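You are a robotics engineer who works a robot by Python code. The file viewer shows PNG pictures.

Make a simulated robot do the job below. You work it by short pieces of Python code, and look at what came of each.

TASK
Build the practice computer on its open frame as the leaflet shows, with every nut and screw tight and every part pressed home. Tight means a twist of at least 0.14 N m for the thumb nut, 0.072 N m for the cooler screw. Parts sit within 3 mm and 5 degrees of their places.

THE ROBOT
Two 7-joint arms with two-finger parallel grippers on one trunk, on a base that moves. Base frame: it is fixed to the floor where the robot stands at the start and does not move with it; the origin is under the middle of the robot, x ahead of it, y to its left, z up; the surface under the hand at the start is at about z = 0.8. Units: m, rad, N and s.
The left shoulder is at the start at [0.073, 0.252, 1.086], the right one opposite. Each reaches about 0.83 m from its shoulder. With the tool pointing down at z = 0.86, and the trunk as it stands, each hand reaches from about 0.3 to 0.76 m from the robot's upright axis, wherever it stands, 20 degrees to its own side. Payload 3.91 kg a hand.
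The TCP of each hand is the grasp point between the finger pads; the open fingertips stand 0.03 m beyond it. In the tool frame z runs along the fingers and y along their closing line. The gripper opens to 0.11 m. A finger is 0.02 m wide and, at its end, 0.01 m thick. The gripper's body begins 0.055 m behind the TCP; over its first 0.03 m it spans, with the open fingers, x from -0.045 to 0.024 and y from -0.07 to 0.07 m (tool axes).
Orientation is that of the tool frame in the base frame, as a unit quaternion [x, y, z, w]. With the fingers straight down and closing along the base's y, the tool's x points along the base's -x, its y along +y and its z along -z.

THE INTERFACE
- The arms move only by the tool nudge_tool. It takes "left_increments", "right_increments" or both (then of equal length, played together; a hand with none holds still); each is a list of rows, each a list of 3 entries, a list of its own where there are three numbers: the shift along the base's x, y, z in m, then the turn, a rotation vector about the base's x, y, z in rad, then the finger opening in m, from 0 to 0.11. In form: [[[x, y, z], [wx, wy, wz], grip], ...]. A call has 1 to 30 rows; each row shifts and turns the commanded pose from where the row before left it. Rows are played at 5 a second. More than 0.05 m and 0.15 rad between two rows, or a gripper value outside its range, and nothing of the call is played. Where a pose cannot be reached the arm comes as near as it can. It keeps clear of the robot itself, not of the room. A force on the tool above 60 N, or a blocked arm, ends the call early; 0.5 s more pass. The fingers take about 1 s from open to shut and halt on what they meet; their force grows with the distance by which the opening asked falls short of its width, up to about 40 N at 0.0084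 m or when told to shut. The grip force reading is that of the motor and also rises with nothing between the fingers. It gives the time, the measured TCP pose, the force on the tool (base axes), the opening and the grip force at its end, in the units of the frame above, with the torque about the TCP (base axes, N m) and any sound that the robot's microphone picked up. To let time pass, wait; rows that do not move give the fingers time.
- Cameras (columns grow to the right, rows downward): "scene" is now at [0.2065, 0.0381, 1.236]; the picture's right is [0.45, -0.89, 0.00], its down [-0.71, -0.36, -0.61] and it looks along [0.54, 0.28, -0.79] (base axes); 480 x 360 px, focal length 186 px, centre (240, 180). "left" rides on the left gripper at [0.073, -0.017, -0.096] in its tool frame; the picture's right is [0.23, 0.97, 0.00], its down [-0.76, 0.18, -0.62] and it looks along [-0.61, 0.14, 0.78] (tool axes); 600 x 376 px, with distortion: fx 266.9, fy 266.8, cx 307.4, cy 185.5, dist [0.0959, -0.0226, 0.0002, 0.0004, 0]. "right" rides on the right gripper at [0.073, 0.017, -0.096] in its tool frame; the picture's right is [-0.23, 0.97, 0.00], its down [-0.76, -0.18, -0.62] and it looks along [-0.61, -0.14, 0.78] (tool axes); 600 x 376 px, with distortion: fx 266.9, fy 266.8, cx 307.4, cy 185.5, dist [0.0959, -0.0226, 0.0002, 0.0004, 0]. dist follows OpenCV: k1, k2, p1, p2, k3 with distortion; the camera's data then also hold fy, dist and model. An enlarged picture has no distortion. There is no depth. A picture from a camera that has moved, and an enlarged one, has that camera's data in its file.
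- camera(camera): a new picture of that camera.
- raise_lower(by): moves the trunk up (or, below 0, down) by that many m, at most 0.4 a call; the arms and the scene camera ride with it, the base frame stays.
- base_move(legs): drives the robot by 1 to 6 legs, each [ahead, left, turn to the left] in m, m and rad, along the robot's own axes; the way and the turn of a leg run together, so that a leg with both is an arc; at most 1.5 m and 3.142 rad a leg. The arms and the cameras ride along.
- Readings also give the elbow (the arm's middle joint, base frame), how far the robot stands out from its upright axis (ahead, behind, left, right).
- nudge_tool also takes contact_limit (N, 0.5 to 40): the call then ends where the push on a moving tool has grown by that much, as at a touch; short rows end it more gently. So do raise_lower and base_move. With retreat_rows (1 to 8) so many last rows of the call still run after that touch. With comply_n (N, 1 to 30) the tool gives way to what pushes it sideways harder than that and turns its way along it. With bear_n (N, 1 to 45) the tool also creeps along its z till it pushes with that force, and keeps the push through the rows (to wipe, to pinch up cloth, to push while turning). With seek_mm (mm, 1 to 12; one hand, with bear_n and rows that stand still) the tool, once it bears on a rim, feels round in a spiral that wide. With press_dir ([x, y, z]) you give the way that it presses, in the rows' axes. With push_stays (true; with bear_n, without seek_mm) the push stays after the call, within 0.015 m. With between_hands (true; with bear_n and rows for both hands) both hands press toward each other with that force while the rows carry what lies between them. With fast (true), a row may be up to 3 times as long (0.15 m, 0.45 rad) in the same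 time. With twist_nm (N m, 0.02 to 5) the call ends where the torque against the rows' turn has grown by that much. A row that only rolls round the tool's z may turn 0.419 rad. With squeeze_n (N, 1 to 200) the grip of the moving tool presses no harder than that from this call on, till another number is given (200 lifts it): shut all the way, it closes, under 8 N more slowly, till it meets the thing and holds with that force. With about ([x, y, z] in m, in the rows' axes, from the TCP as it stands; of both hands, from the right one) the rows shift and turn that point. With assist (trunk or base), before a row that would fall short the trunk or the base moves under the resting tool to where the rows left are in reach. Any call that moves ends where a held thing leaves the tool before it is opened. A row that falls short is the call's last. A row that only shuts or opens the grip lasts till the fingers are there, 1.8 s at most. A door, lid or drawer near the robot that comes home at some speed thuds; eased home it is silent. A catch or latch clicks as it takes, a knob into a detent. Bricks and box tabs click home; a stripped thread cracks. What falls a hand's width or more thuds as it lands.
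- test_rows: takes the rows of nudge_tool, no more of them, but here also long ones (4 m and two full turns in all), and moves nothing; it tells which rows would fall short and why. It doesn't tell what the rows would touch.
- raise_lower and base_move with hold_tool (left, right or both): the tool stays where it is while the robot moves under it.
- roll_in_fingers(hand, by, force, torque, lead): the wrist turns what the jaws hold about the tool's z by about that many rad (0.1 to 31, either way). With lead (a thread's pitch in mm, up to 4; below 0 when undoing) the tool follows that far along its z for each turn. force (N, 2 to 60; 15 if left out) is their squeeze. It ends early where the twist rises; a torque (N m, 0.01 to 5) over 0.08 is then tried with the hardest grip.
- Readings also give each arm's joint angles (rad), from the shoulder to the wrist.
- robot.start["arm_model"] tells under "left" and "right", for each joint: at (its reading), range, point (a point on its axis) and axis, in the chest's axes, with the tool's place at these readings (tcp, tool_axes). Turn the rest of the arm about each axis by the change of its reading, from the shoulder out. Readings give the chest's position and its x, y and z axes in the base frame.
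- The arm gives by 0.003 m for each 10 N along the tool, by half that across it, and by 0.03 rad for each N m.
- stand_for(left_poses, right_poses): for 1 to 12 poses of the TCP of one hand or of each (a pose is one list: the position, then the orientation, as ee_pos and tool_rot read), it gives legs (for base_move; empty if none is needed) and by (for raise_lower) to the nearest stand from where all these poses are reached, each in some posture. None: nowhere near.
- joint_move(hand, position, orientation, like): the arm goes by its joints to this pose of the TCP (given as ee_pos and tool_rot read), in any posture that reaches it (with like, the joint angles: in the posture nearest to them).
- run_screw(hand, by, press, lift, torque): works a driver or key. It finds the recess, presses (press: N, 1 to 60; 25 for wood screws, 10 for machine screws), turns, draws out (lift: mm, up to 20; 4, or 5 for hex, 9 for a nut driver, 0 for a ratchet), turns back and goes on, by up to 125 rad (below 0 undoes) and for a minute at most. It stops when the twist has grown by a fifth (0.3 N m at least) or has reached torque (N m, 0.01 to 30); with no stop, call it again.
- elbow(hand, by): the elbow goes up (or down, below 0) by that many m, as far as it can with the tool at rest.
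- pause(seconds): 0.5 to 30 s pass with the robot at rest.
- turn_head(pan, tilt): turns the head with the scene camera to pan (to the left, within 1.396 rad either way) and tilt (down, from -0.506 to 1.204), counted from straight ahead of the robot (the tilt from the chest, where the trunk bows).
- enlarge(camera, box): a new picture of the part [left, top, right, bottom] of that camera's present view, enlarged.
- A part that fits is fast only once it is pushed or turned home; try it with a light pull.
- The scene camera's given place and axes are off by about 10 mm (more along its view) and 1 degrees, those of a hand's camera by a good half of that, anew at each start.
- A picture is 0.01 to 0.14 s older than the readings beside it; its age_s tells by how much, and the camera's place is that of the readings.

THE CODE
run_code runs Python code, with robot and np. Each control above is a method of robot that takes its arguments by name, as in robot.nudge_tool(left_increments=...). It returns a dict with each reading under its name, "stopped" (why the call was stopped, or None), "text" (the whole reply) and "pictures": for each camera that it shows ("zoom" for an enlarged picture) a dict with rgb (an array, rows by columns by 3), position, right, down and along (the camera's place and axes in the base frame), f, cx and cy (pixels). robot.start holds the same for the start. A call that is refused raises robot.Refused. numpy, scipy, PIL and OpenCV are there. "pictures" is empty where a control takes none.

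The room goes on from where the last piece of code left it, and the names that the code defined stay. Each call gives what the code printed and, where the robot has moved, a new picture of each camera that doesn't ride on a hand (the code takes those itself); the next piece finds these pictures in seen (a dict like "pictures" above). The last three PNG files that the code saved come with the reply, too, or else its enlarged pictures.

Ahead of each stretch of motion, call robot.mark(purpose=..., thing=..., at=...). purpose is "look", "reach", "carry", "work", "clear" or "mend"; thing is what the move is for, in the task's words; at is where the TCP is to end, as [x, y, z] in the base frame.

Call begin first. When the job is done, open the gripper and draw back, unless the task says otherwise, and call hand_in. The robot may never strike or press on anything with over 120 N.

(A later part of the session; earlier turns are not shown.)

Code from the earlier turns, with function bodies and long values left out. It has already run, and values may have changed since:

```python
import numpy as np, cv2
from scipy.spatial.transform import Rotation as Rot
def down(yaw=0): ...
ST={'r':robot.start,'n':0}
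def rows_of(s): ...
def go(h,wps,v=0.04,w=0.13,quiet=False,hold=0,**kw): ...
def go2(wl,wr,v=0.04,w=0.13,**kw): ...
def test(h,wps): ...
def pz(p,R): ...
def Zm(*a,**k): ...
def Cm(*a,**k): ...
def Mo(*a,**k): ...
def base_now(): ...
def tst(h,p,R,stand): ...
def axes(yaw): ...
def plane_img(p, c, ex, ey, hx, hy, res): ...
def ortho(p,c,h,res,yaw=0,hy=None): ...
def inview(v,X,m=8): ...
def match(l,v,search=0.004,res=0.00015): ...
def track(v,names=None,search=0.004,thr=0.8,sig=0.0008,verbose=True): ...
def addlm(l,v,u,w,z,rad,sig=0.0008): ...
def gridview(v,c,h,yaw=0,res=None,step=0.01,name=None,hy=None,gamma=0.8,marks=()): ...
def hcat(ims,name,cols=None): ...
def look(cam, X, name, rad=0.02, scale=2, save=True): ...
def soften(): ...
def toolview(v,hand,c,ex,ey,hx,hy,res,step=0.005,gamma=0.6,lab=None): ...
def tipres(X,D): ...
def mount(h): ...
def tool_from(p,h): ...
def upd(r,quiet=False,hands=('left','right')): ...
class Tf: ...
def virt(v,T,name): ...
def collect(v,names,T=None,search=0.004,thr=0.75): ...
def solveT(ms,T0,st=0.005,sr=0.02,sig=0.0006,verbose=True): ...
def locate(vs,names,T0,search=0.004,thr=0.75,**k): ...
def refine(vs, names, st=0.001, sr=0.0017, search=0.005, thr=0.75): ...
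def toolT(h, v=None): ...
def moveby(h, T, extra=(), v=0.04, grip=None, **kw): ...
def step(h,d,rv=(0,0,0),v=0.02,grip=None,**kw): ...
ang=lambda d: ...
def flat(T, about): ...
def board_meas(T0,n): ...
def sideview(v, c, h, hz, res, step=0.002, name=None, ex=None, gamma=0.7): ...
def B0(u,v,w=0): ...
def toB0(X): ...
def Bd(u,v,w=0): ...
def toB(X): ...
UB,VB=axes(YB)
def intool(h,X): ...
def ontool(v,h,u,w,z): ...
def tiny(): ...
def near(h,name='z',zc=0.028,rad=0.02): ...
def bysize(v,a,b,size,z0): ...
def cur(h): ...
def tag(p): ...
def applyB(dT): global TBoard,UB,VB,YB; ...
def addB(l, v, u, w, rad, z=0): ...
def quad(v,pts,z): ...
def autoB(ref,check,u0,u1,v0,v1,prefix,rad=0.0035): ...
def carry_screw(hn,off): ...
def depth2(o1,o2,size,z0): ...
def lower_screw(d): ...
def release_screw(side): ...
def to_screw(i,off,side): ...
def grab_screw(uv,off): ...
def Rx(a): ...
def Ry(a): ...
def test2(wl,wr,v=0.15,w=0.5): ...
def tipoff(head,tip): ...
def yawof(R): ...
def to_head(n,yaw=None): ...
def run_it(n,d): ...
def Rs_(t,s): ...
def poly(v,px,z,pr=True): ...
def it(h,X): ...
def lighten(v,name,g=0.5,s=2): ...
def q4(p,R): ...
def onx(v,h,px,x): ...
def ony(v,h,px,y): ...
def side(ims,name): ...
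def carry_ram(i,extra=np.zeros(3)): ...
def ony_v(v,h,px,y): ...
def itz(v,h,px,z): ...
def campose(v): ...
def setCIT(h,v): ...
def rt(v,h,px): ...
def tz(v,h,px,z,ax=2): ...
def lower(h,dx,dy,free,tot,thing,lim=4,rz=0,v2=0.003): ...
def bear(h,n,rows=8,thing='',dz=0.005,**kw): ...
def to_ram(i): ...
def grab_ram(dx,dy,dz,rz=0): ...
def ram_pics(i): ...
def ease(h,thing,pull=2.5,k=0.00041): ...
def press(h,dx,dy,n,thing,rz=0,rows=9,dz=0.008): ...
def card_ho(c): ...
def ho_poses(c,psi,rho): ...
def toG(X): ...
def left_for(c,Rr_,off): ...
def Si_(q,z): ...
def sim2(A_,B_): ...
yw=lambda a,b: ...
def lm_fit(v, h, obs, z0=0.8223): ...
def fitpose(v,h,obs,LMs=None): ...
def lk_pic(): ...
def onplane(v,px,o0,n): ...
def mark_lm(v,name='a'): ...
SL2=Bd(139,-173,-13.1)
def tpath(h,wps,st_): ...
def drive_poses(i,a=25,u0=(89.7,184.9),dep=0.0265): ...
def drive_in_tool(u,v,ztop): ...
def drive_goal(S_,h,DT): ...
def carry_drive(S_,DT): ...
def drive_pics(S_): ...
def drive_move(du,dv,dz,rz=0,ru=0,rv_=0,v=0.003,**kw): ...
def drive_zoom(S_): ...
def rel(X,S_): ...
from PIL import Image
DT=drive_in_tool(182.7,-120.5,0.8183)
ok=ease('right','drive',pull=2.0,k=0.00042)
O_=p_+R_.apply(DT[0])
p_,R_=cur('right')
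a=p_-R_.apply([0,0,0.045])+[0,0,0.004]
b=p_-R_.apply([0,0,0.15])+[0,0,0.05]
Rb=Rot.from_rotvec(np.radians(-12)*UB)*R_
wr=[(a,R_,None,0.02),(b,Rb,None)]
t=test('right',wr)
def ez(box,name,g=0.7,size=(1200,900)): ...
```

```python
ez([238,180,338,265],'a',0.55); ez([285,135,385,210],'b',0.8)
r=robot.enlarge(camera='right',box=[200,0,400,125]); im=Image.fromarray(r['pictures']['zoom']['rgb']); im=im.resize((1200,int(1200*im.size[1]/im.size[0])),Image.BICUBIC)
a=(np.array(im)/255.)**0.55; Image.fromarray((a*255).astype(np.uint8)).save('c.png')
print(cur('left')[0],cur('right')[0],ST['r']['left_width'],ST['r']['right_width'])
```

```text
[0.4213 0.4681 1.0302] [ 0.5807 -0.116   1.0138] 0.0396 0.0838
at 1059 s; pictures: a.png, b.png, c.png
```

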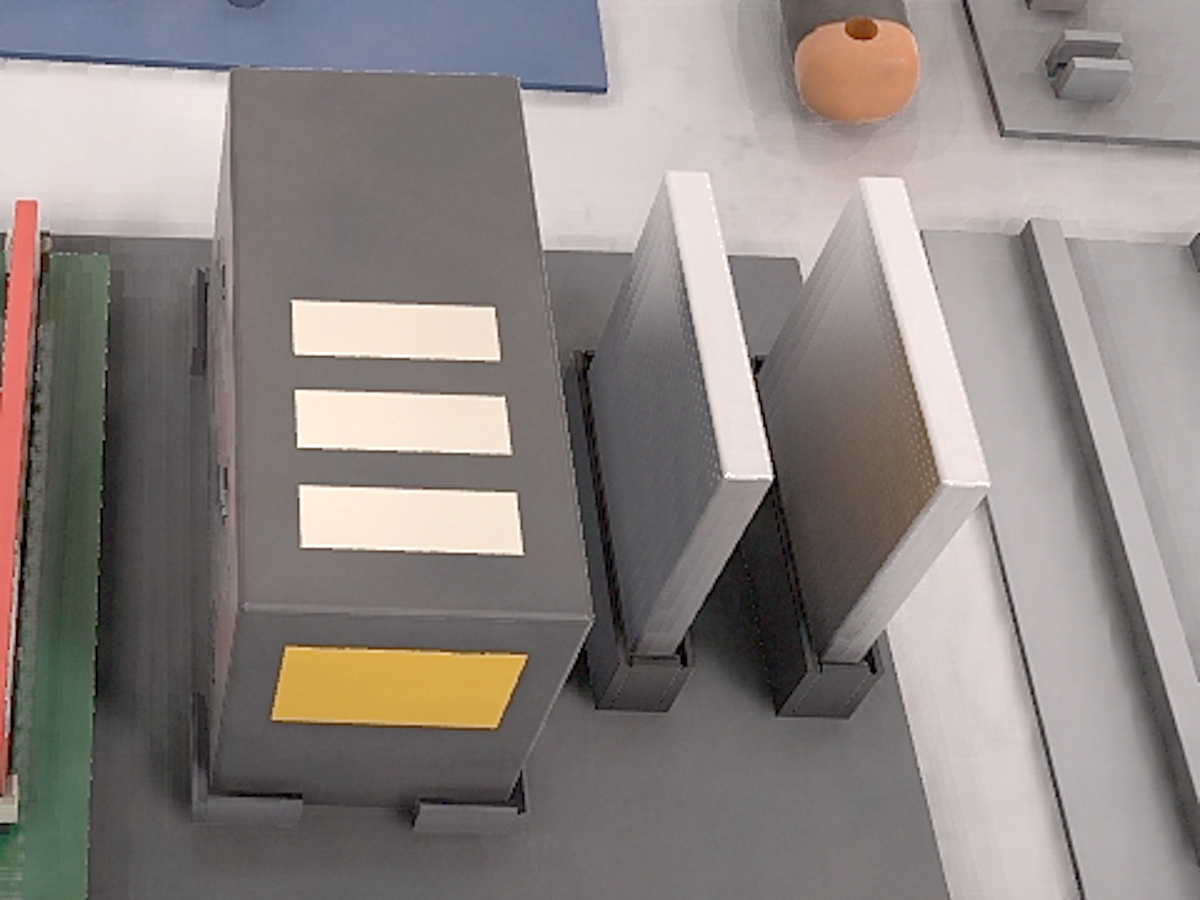

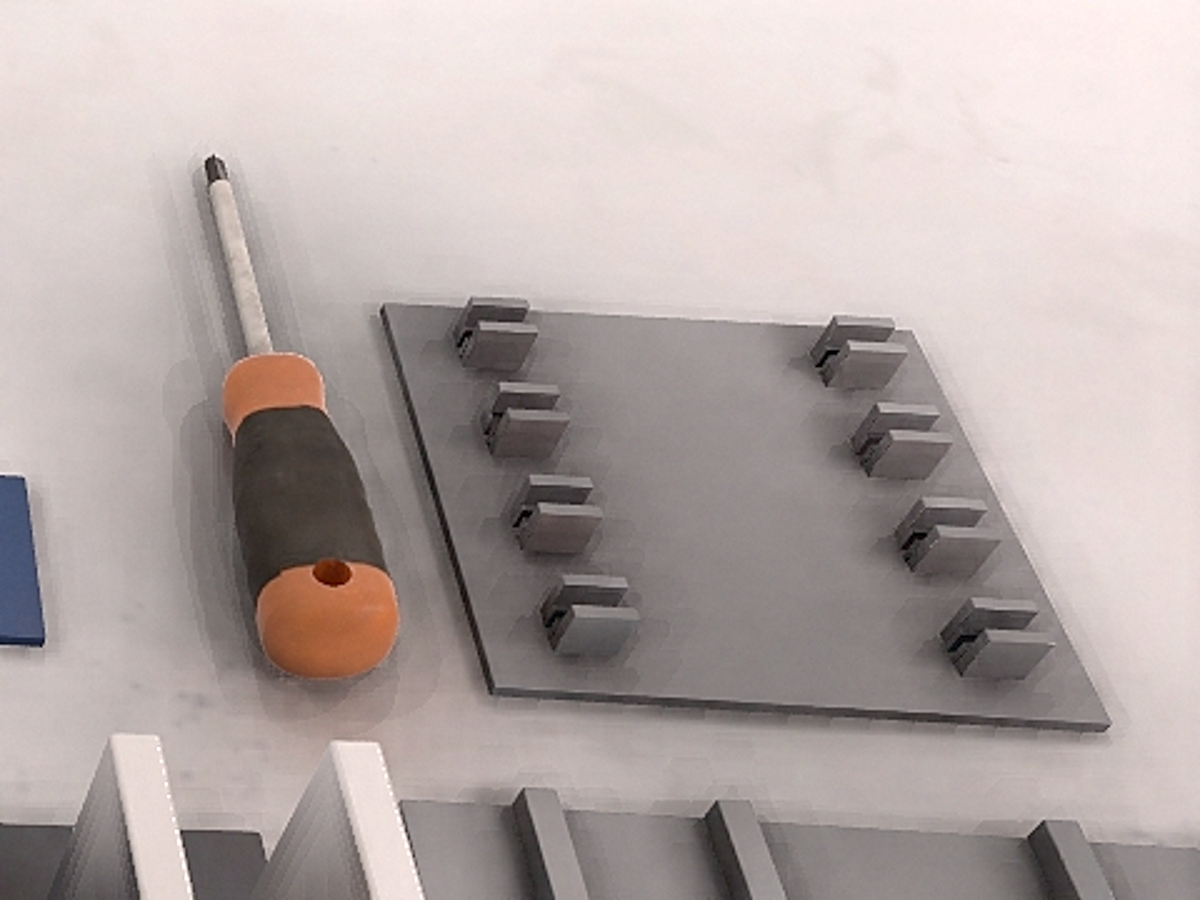

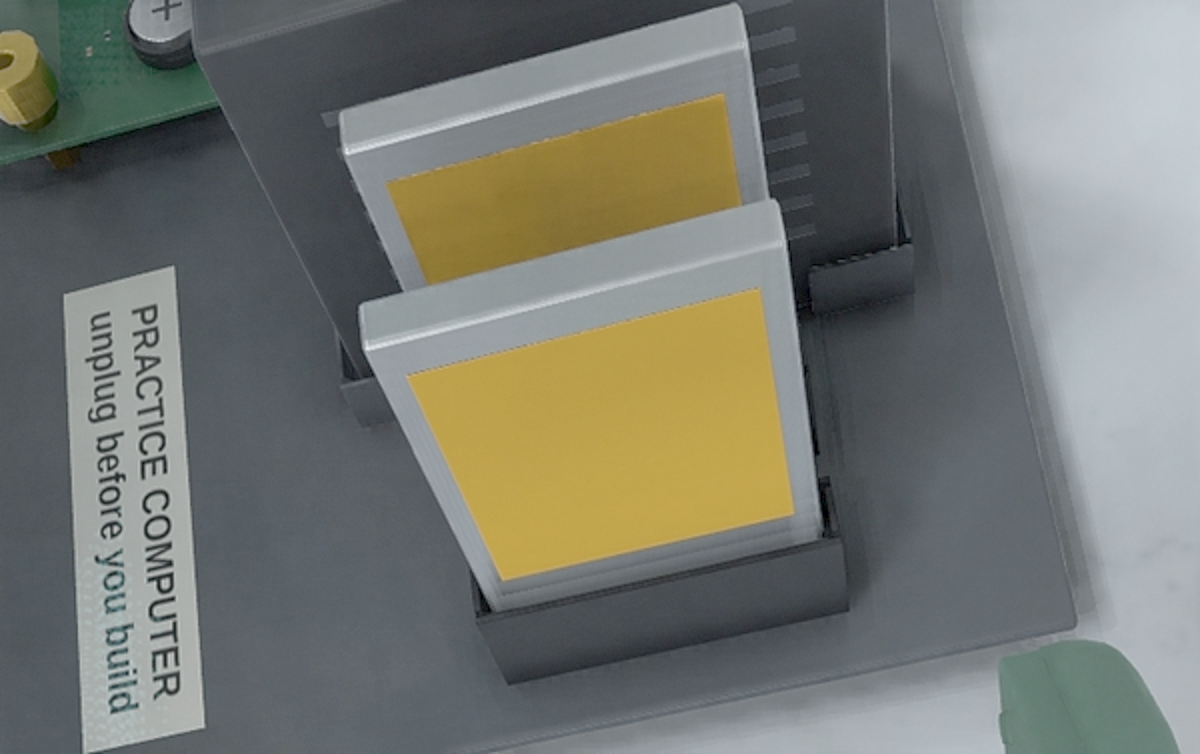

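Request:
hand_in()

```text
Handed in.
```

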